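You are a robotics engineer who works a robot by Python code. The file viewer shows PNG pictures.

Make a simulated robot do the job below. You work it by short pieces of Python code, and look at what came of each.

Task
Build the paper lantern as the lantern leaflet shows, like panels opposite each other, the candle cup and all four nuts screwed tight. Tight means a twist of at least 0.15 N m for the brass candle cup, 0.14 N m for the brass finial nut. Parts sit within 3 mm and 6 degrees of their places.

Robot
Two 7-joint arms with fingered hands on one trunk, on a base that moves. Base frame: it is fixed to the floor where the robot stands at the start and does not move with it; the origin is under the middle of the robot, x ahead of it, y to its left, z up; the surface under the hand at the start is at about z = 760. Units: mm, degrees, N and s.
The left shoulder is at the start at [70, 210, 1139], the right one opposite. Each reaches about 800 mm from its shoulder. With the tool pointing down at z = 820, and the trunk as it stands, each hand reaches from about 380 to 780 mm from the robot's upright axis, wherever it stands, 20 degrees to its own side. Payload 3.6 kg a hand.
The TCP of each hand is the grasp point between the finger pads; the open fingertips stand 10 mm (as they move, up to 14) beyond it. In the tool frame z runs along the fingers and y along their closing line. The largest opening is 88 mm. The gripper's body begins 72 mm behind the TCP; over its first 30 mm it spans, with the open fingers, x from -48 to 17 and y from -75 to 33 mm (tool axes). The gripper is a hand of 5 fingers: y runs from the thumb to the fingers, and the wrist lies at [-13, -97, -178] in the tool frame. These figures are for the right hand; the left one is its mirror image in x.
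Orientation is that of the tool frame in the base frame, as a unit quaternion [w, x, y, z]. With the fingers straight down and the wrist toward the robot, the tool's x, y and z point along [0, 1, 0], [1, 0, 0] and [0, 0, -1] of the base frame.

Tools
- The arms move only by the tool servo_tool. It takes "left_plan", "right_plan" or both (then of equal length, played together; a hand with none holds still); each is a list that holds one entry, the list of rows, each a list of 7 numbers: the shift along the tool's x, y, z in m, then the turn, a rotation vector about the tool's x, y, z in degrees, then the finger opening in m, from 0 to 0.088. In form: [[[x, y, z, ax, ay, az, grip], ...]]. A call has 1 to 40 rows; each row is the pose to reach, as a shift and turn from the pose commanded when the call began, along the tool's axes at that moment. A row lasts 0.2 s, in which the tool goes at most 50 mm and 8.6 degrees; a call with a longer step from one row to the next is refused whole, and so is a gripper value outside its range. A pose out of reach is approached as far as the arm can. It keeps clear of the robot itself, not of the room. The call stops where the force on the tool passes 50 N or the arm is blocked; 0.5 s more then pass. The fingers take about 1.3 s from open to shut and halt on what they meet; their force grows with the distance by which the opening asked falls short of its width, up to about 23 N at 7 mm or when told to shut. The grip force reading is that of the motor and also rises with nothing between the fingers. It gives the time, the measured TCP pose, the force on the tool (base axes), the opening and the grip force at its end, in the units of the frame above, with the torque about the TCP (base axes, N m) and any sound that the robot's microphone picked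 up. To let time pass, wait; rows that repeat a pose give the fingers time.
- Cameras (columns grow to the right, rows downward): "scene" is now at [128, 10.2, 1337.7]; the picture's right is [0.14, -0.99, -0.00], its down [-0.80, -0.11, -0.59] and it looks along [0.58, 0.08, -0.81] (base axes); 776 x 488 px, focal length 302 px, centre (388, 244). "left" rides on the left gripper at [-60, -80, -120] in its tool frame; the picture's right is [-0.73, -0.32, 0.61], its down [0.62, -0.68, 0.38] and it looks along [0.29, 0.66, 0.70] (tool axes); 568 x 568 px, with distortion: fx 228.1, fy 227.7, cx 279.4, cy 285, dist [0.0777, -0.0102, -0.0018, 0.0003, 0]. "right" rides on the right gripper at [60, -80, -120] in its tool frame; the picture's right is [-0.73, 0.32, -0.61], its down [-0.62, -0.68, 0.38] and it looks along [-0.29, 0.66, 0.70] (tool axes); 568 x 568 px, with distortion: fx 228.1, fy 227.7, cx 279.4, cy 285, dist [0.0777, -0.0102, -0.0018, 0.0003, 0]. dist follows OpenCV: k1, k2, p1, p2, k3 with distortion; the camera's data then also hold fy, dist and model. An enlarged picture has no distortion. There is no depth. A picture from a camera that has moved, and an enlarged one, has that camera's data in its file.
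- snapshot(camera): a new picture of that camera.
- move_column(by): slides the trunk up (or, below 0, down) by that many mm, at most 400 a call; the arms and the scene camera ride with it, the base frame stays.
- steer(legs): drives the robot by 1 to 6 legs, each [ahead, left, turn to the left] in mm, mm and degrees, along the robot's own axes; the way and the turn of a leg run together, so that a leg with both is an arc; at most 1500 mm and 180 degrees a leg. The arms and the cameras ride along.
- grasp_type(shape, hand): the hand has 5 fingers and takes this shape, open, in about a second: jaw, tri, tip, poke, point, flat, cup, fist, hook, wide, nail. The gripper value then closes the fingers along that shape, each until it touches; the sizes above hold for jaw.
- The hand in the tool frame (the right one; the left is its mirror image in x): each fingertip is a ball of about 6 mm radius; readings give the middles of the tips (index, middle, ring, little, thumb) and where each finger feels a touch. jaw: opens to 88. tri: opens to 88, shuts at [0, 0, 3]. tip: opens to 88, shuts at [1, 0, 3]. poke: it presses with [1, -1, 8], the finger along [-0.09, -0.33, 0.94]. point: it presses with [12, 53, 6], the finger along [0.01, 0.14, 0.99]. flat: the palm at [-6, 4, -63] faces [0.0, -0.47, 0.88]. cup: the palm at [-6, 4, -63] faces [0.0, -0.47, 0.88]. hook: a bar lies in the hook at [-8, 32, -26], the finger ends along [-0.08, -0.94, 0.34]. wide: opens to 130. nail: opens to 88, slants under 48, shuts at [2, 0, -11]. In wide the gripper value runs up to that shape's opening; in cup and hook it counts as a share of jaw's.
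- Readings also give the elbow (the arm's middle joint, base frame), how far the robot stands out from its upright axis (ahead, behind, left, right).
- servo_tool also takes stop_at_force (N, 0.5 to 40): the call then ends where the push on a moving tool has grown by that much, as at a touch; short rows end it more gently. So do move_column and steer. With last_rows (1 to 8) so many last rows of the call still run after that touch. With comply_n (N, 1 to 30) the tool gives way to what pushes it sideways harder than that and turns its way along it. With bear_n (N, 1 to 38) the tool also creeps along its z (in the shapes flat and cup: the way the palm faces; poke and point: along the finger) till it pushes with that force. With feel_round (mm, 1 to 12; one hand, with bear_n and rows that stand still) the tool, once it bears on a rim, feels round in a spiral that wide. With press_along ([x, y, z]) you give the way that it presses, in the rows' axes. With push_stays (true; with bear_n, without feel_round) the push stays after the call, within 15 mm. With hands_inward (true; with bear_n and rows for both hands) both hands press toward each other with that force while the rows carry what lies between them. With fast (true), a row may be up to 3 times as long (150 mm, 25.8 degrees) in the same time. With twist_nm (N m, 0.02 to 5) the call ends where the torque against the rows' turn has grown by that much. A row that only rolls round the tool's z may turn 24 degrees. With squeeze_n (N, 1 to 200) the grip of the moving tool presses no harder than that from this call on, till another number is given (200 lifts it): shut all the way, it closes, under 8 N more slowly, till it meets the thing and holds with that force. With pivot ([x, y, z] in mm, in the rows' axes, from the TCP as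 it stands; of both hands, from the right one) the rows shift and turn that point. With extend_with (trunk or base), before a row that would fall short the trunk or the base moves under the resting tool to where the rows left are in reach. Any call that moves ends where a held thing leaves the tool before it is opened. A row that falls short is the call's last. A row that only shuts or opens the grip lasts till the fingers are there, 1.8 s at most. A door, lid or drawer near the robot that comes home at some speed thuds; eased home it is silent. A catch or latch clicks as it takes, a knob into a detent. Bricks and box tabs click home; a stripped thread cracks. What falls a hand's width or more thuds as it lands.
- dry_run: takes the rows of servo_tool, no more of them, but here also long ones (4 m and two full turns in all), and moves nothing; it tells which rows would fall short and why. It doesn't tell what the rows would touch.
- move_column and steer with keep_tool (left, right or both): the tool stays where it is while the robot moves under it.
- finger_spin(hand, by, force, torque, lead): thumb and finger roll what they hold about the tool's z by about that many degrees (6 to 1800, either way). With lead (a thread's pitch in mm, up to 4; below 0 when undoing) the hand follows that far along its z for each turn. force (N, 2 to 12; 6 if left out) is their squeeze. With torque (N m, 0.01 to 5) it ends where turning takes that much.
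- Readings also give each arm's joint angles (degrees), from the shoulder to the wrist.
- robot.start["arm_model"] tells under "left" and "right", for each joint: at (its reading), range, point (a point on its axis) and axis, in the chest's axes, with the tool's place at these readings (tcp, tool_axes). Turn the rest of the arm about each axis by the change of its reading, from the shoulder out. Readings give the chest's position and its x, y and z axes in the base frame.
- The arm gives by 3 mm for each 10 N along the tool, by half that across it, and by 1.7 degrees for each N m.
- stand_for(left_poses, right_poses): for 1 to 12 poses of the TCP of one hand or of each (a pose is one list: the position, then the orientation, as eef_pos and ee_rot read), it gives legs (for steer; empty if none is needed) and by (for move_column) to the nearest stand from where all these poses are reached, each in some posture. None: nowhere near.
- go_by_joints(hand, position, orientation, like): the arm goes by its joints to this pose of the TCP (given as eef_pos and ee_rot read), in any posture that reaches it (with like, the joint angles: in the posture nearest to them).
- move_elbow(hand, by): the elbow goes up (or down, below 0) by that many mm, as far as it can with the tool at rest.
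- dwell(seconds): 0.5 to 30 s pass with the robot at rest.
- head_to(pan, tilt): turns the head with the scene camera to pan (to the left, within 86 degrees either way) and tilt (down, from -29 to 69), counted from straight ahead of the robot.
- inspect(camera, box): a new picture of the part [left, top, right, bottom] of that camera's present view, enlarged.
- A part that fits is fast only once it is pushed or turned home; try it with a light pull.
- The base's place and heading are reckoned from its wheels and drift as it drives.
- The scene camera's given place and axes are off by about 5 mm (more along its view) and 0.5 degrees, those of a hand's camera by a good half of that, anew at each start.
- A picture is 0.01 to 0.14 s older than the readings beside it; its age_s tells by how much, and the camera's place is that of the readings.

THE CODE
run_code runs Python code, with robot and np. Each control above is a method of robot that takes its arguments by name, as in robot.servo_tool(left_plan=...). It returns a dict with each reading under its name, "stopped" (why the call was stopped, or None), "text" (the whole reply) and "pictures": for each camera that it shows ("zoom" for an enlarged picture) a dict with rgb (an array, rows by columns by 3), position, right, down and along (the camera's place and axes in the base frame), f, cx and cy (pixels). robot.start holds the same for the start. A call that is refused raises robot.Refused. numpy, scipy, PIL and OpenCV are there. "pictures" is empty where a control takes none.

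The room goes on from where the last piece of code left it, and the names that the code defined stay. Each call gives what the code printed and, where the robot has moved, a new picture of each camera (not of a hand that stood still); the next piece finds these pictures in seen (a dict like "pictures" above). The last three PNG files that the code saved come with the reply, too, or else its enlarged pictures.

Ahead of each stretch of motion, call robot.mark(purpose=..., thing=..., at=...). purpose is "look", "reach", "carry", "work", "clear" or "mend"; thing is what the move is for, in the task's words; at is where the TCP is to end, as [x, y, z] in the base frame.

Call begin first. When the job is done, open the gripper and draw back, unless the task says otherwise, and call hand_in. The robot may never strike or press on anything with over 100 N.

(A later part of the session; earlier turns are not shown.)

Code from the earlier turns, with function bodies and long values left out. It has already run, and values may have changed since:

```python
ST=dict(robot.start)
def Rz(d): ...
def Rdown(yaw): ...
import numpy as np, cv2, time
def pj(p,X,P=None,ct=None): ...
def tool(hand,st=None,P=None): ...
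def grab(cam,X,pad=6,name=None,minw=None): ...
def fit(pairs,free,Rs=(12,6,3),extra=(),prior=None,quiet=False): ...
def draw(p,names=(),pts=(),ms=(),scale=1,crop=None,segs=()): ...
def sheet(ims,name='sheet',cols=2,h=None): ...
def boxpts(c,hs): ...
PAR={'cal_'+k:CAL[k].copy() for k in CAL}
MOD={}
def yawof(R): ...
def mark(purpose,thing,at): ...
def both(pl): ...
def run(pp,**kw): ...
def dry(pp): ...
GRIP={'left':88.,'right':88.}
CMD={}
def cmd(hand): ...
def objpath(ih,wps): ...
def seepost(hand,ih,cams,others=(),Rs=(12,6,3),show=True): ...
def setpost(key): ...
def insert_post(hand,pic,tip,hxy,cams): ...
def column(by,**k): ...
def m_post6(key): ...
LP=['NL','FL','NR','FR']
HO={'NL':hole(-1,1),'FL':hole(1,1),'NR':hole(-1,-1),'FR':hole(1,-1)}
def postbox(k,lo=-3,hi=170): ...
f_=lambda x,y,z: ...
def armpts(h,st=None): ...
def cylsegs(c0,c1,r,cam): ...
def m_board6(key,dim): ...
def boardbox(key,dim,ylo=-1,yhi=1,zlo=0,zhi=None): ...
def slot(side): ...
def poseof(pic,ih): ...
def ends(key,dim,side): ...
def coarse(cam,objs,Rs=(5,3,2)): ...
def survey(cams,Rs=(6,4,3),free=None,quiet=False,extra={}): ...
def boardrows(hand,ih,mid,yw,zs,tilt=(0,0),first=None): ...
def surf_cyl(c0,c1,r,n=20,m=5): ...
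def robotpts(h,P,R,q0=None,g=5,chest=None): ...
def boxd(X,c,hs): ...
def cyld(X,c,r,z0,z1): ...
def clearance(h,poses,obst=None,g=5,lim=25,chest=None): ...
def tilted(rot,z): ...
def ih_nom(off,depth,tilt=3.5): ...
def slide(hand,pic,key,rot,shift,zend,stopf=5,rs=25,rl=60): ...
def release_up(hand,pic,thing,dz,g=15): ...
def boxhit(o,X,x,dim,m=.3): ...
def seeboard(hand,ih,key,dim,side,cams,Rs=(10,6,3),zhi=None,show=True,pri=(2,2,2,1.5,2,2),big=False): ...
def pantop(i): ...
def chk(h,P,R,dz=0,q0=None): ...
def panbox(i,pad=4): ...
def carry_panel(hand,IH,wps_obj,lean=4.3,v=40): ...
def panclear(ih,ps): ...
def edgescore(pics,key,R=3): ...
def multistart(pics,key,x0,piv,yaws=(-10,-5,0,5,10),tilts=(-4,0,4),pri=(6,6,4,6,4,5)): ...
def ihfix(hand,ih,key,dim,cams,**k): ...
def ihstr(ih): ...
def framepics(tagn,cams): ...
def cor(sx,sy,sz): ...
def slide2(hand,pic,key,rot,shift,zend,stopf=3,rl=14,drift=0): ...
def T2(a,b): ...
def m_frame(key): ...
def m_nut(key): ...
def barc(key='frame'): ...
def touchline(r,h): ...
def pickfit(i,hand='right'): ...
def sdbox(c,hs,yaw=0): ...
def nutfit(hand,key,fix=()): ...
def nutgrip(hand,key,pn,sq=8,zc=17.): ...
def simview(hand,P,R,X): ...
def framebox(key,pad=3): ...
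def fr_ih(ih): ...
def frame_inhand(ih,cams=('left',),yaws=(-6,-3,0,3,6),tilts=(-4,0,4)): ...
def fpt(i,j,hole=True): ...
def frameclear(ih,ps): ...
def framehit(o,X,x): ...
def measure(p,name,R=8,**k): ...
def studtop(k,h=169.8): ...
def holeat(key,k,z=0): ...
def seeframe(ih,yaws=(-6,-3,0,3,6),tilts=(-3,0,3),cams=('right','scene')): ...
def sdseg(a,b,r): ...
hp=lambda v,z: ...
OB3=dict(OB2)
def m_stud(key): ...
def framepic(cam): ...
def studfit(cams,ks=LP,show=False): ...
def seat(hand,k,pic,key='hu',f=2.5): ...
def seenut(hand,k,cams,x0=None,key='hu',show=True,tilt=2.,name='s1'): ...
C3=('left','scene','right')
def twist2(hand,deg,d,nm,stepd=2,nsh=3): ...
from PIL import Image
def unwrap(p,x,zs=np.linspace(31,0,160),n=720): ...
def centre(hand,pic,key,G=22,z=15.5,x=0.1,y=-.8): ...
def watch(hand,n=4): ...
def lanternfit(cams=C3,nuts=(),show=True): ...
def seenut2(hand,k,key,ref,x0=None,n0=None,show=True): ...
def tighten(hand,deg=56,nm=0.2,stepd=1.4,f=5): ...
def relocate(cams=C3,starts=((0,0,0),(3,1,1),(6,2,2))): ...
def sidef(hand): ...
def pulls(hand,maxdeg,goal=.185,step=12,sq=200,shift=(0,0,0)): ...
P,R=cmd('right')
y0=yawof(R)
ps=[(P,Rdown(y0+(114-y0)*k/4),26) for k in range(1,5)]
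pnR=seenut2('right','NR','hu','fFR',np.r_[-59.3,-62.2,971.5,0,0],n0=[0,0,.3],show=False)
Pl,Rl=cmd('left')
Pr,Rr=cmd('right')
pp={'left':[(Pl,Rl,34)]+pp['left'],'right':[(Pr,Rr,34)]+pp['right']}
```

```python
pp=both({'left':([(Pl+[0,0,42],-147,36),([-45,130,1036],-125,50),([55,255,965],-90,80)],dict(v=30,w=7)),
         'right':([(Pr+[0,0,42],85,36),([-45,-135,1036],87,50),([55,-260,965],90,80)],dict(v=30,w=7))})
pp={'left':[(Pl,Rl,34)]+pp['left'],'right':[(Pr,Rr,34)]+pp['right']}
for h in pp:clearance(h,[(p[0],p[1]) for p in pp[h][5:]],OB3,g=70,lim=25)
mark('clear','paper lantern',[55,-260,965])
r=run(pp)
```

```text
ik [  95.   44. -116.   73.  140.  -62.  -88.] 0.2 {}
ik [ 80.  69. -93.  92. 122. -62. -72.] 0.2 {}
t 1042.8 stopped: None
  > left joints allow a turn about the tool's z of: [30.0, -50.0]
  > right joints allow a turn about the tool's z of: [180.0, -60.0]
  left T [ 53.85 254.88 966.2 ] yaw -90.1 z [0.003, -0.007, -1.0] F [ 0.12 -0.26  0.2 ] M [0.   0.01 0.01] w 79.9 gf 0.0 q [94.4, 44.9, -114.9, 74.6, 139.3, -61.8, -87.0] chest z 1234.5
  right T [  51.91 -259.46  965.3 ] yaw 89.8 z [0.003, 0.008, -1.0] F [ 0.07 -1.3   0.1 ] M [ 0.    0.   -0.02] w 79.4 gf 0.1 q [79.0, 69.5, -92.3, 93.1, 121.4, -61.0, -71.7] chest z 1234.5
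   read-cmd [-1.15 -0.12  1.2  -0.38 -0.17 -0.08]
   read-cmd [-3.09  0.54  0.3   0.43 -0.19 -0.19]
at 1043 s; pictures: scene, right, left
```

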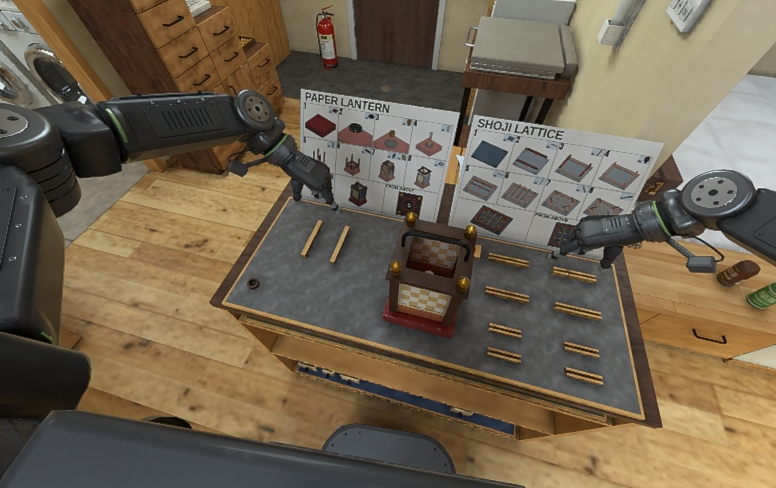

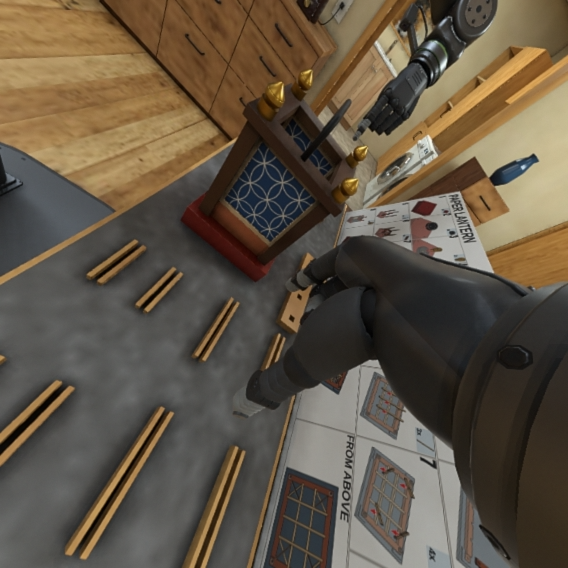

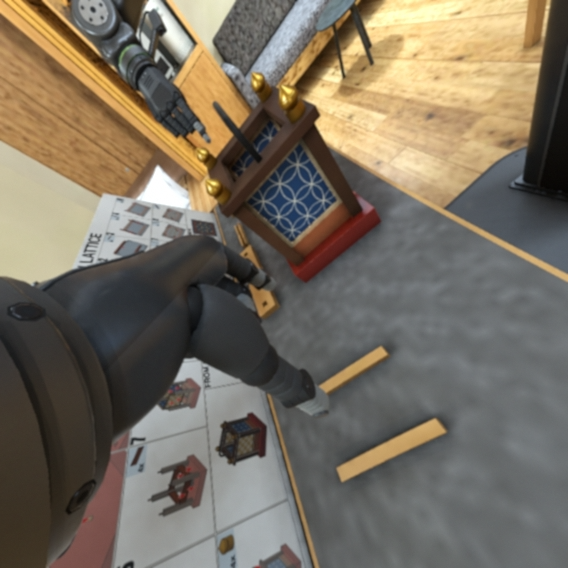

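```python
pbs,pfs=relocate(starts=((0,0,0),))
keys={'FR':'fFR','FL':'fFL','NR':'hu','NL':'hv'}
for k,key in keys.items():
    PAR[key]=np.r_[holeat('hf',k,11.6),0,0];x0=PAR[key].copy()
    prs=[(grab(c_,boxpts(x0[:3]+[0,0,15],[12,12,17]),pad=6),key) for c_ in C3]
    fit(prs,{key:None},Rs=(12,6,3),prior={key:(x0,[2,2,2,1.5,1.5])},quiet=True)
    print(k,PAR[key].round(2),'off base hole',(PAR[key][:2]-HO[k][:2]).round(2),'gap',round(PAR[key][2]-holeat('hf',k,PAR['fdim'][1])[2],2))
pw={c_:grab(c_,boxpts([0,-3,895],[80,80,125]),pad=4) for c_ in C3}
draw(pw['left'],[]).save('s1.png') if hasattr(draw(pw['left'],[]),'save') else sheet([draw(pw['left'],[])],'s1',cols=1,h=760)
sheet([draw(pw['right'],[])],'s2',cols=1,h=760);sheet([draw(pw['scene'],[])],'s3',cols=1,h=700)
```

```text
fit med 0.37 px
  n_left_243 [-0.29 -0.16 -2.85  0.01  0.01 -0.07] +- [0.73 0.72 0.53 0.1  0.1  0.09]
  n_scene_243 [ 0.53 -0.12  1.02  0.03  0.02 -0.03] +- [1.04 1.03 0.85 0.09 0.09 0.08]
  n_right_243 [ 0.31  1.37 -0.32 -0.03  0.01 -0.02] +- [0.73 0.71 0.53 0.1  0.1  0.08]
[(523, [-1.7, -3.5, 960.9, -0.2, 0.2, 0.0])]
fit med 0.16 px
  n_left_243 [-1.09 -0.55 -0.74 -0.02  0.12 -0.04] +- [0.55 0.53 0.42 0.08 0.08 0.06]
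  n_scene_243 [ 0.53 -0.    0.82  0.06  0.02 -0.03] +- [0.87 0.81 0.5  0.07 0.08 0.06]
  n_right_243 [ 0.01  0.34  0.56 -0.1   0.01 -0.26] +- [0.55 0.52 0.41 0.08 0.08 0.07]
  hf [ -1.14  -3.56 960.2   -0.29   0.15  -0.07] +- [0.17 0.2  0.17 0.08 0.09 0.08]
FR [ 57.41 -62.16 971.93   0.04  -0.43] off base hole [-0.61 -1.31] gap 0.48
FL [ 57.62  54.37 972.15   1.14  -0.4 ] off base hole [ 0.39 -1.09] gap 0.4
NR [-59.52 -61.96 971.75   0.79   0.04] off base hole [-1.23 -0.32] gap 0.44
NL [-58.57  54.86 971.88   1.09  -1.31] off base hole [0.51 0.19] gap 0.27
at 1043 s; pictures: s1.png, s2.png, s3.png
```

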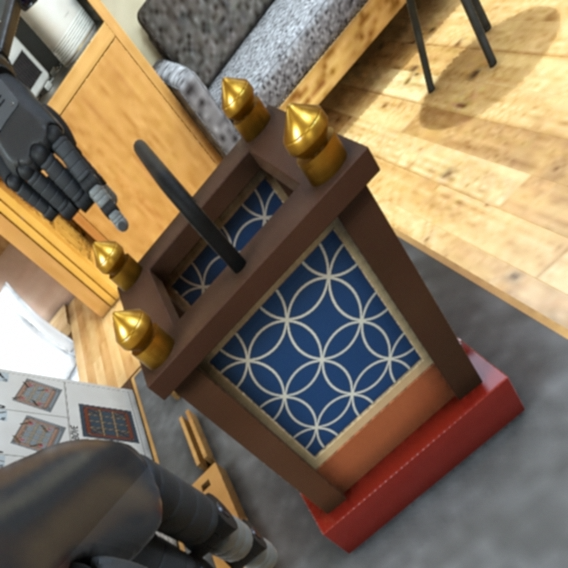

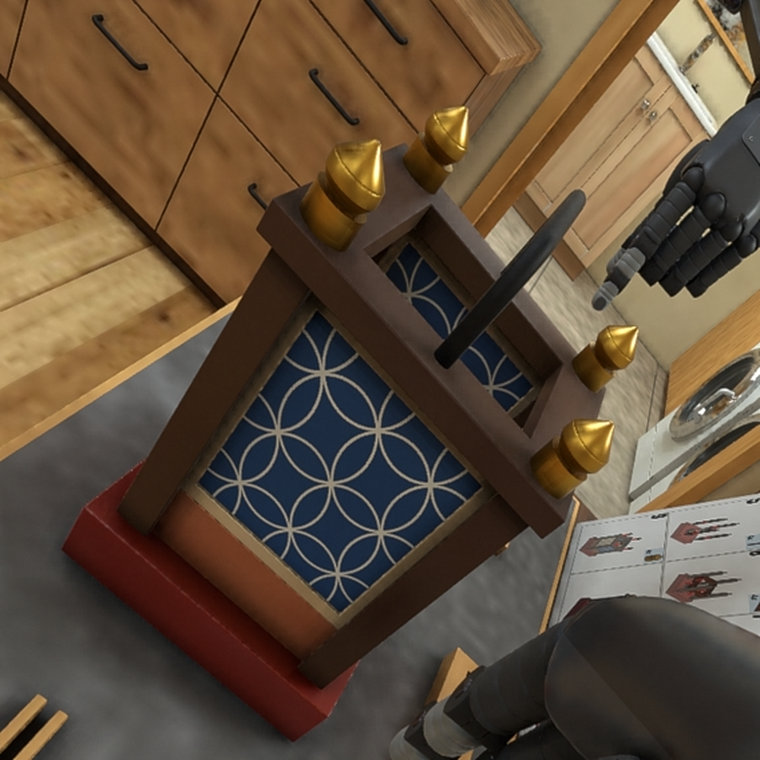

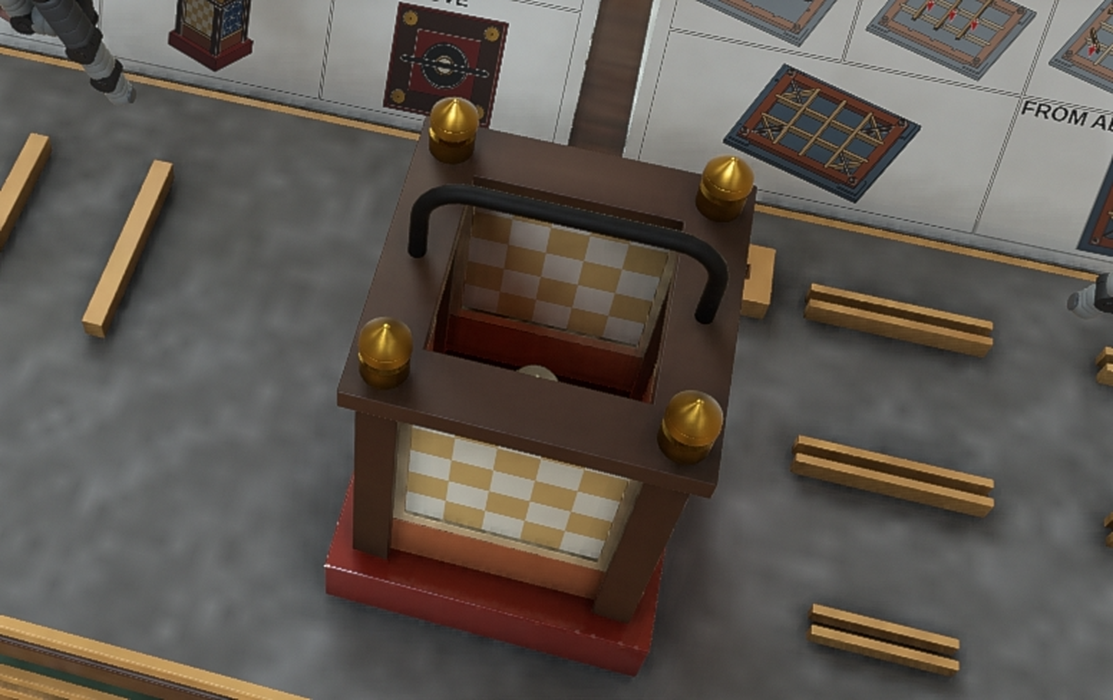

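```python
print({k:np.round(PAR[k],1).tolist() for k in LP+['pF','pN','pL','pR']})
print([k for k in MOD])
ims=[]
for c_,ks in(('left',('NL','FL')),('right',('NR','FR')),('scene',('NL','NR'))):
    for k in ks:
        p=grab(c_,boxpts(np.r_[HO[k][:2],820],[18,18,18]),pad=4)
        cs=[np.r_[HO[k][:2]+Rz(.39)[:2,:2]@np.array([i*8.72,j*8.72]),809.2] for i in(-1,1) for j in(-1,1)]
        ims.append(draw(p,[],pts=cs))
sheet(ims,'s1',cols=3,h=400)
```

```text
{'NL': [-59.1, 54.7, 809.4, -0.6, -0.1, -0.2], 'FL': [57.2, 55.5, 809.4, -90.2, 0.1, -0.1], 'NR': [-58.3, -61.6, 809.4, 91.1, 0.3, -0.0], 'FR': [58.0, -60.8, 809.4, -180.5, 1.4, -0.2], 'pF': [57.6, -2.7, 842.4, 0.4, 0.0, 0.0], 'pN': [-58.7, -3.5, 842.4, 0.4, 0.0, 0.0], 'pL': [-0.9, 55.1, 842.4, 90.4, 0.0, 0.0], 'pR': [-0.1, -61.2, 842.4, 90.4, 0.0, 0.0]}
['base', 'post0', 'post1', 'post2', 'post3', 'rail0', 'rail1', 'rail2', 'rail3', 'pan0', 'pan1', 'pan2', 'pan3', 'dish', 'baselow', 'dish6', 'cup', 'cupT', 'candle', 'ring', 'candleF', 'candle2', 'hp', 'ht', 'NL', 'post2b', 'FL', 'NR', 'FR', 'hr', 'hn', 'rL', 'rR', 'rF', 'rN', 'pF', 'pN', 'frame', 'nR', 'nB', 'n1', 'n2', 'pL', 'pR', 'hu', 'hf', 'sNL', 'sFL', 'sNR', 'sFR', 'hv', 'fFR', 'fFL']
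at 1043 s; pictures: s1.png
```

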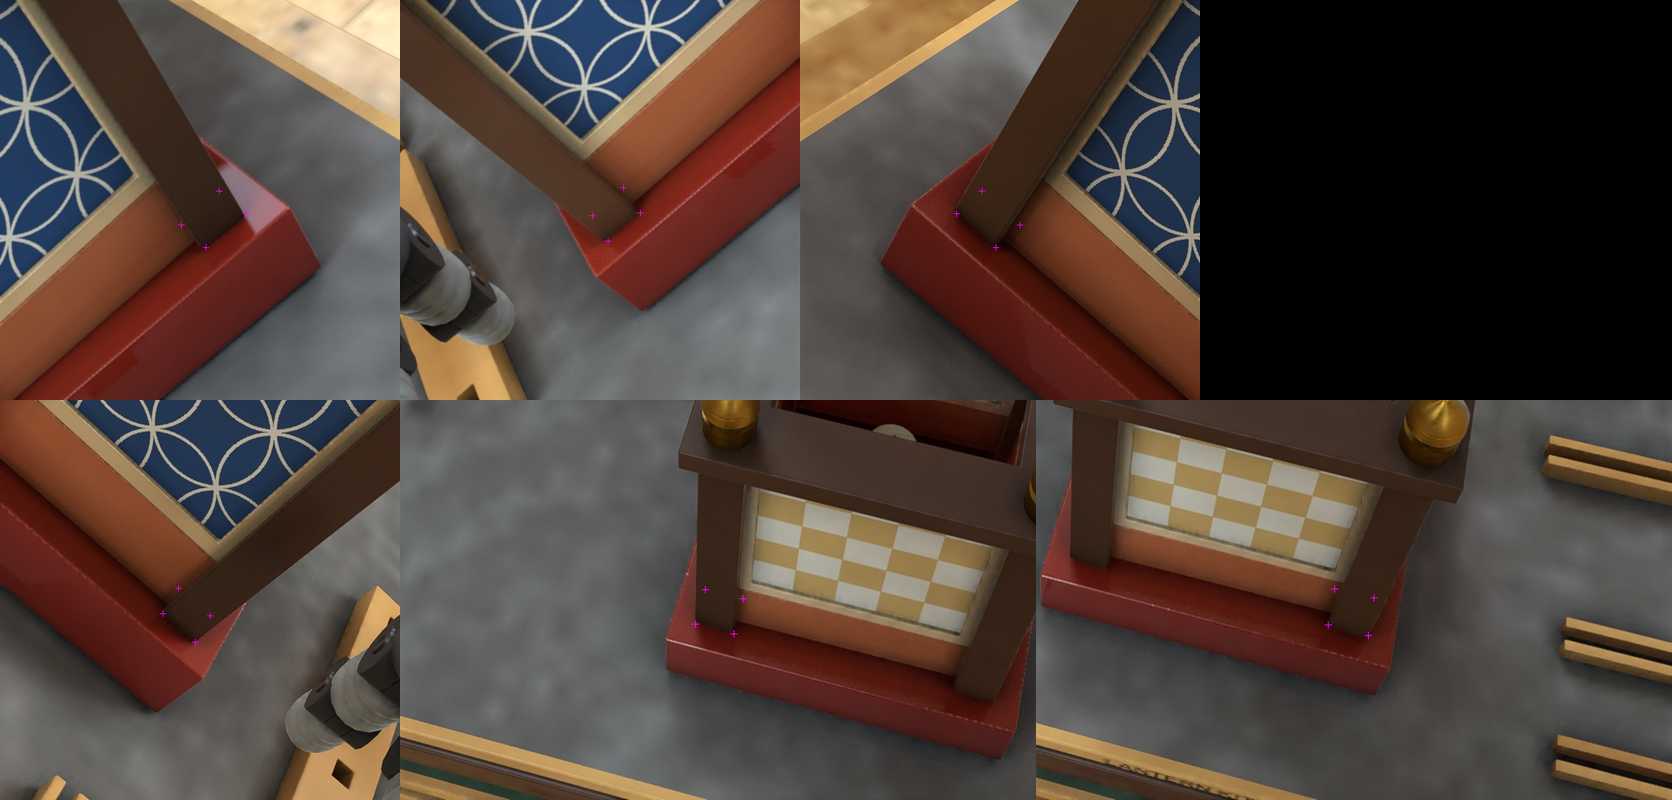

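```python
print({k:np.round(PAR[k],1).tolist() for k in PAR if k.startswith('candle') or k in('kdim','cup','dish','dish6','cupT','ddim','cdim')})
p=grab('scene',boxpts([10,-3,880],[50,50,40]),pad=2)
names=[k for k in('candle2','candleF') if k in MOD]
try:
    ims=[draw(p,[names[0]]),draw(p,['pF','rF'])]
except Exception as e:
    print(e);ims=[draw(p,[])]
sheet(ims,'s1',cols=2,h=520)
```

```text
{'dish': [61.3, 148.9, 770.1], 'ddim': [34.1, 31.0, 10.6, 3.5, 2.1], 'dish6': [-0.4, -2.1, 808.3, 0.0, 0.6], 'cup': [-0.5, -3.5, 813.6, -0.1, -0.1], 'cdim': [14.0, 9.5, 31.5, 15.4, 9.2], 'candle': [-0.5, -3.2, 829.6, -1.6, 1.0], 'kdim': [11.4, 8.5, 57.1]}
at 1043 s; pictures: s1.png
```

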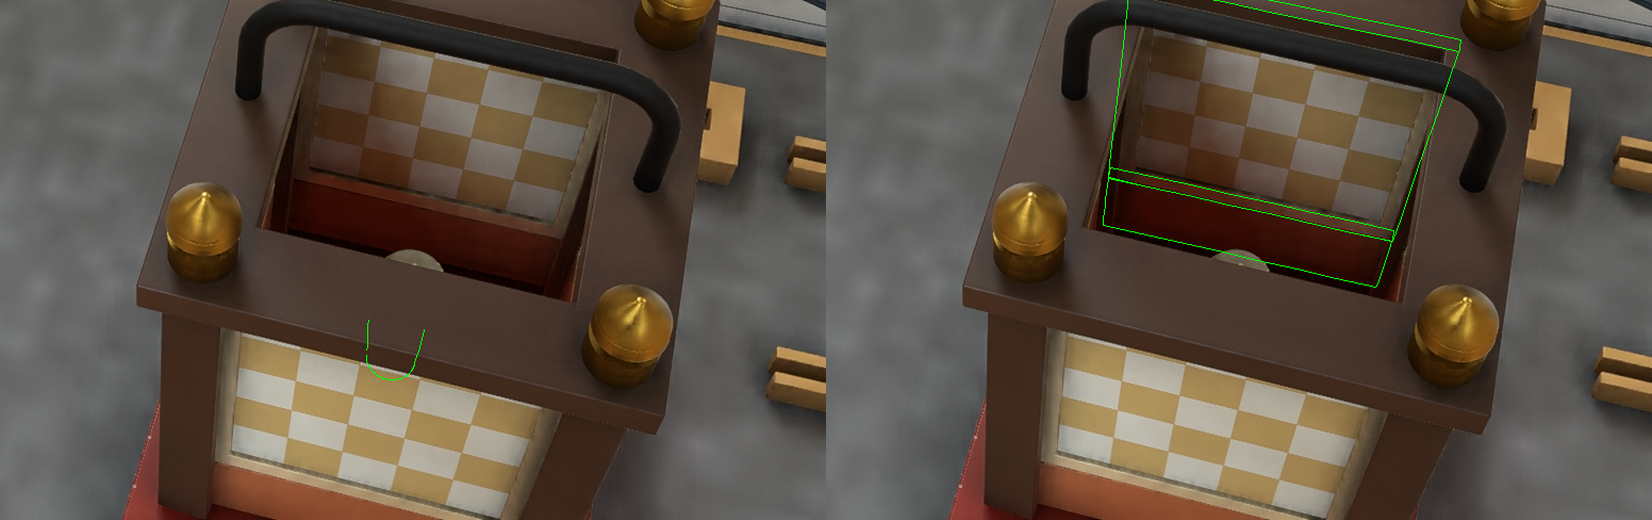

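```python
c0=np.array([-.5,-3.2,829.6+57.1]);pts=[c0+11.4*np.array([np.cos(a),np.sin(a),0]) for a in np.radians(np.arange(-80,81,20))]
p=grab('scene',boxpts(c0,[20,20,10]),pad=2)
im=draw(p,[],pts=pts);uv=pj(p,c0[None])[0].astype(int)
im=im.crop((uv[0]-110,uv[1]-80,uv[0]+110,uv[1]+60)).resize((880,560),Image.BICUBIC);im.save('s1.png')
```

```text
at 1043 s; pictures: s1.png
```

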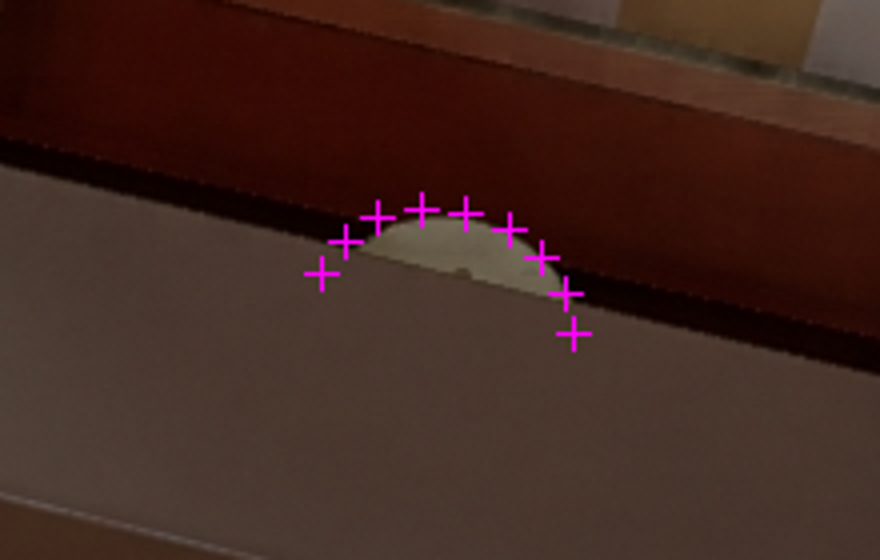

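Request:
hand_in()

```text
Handed in.
```

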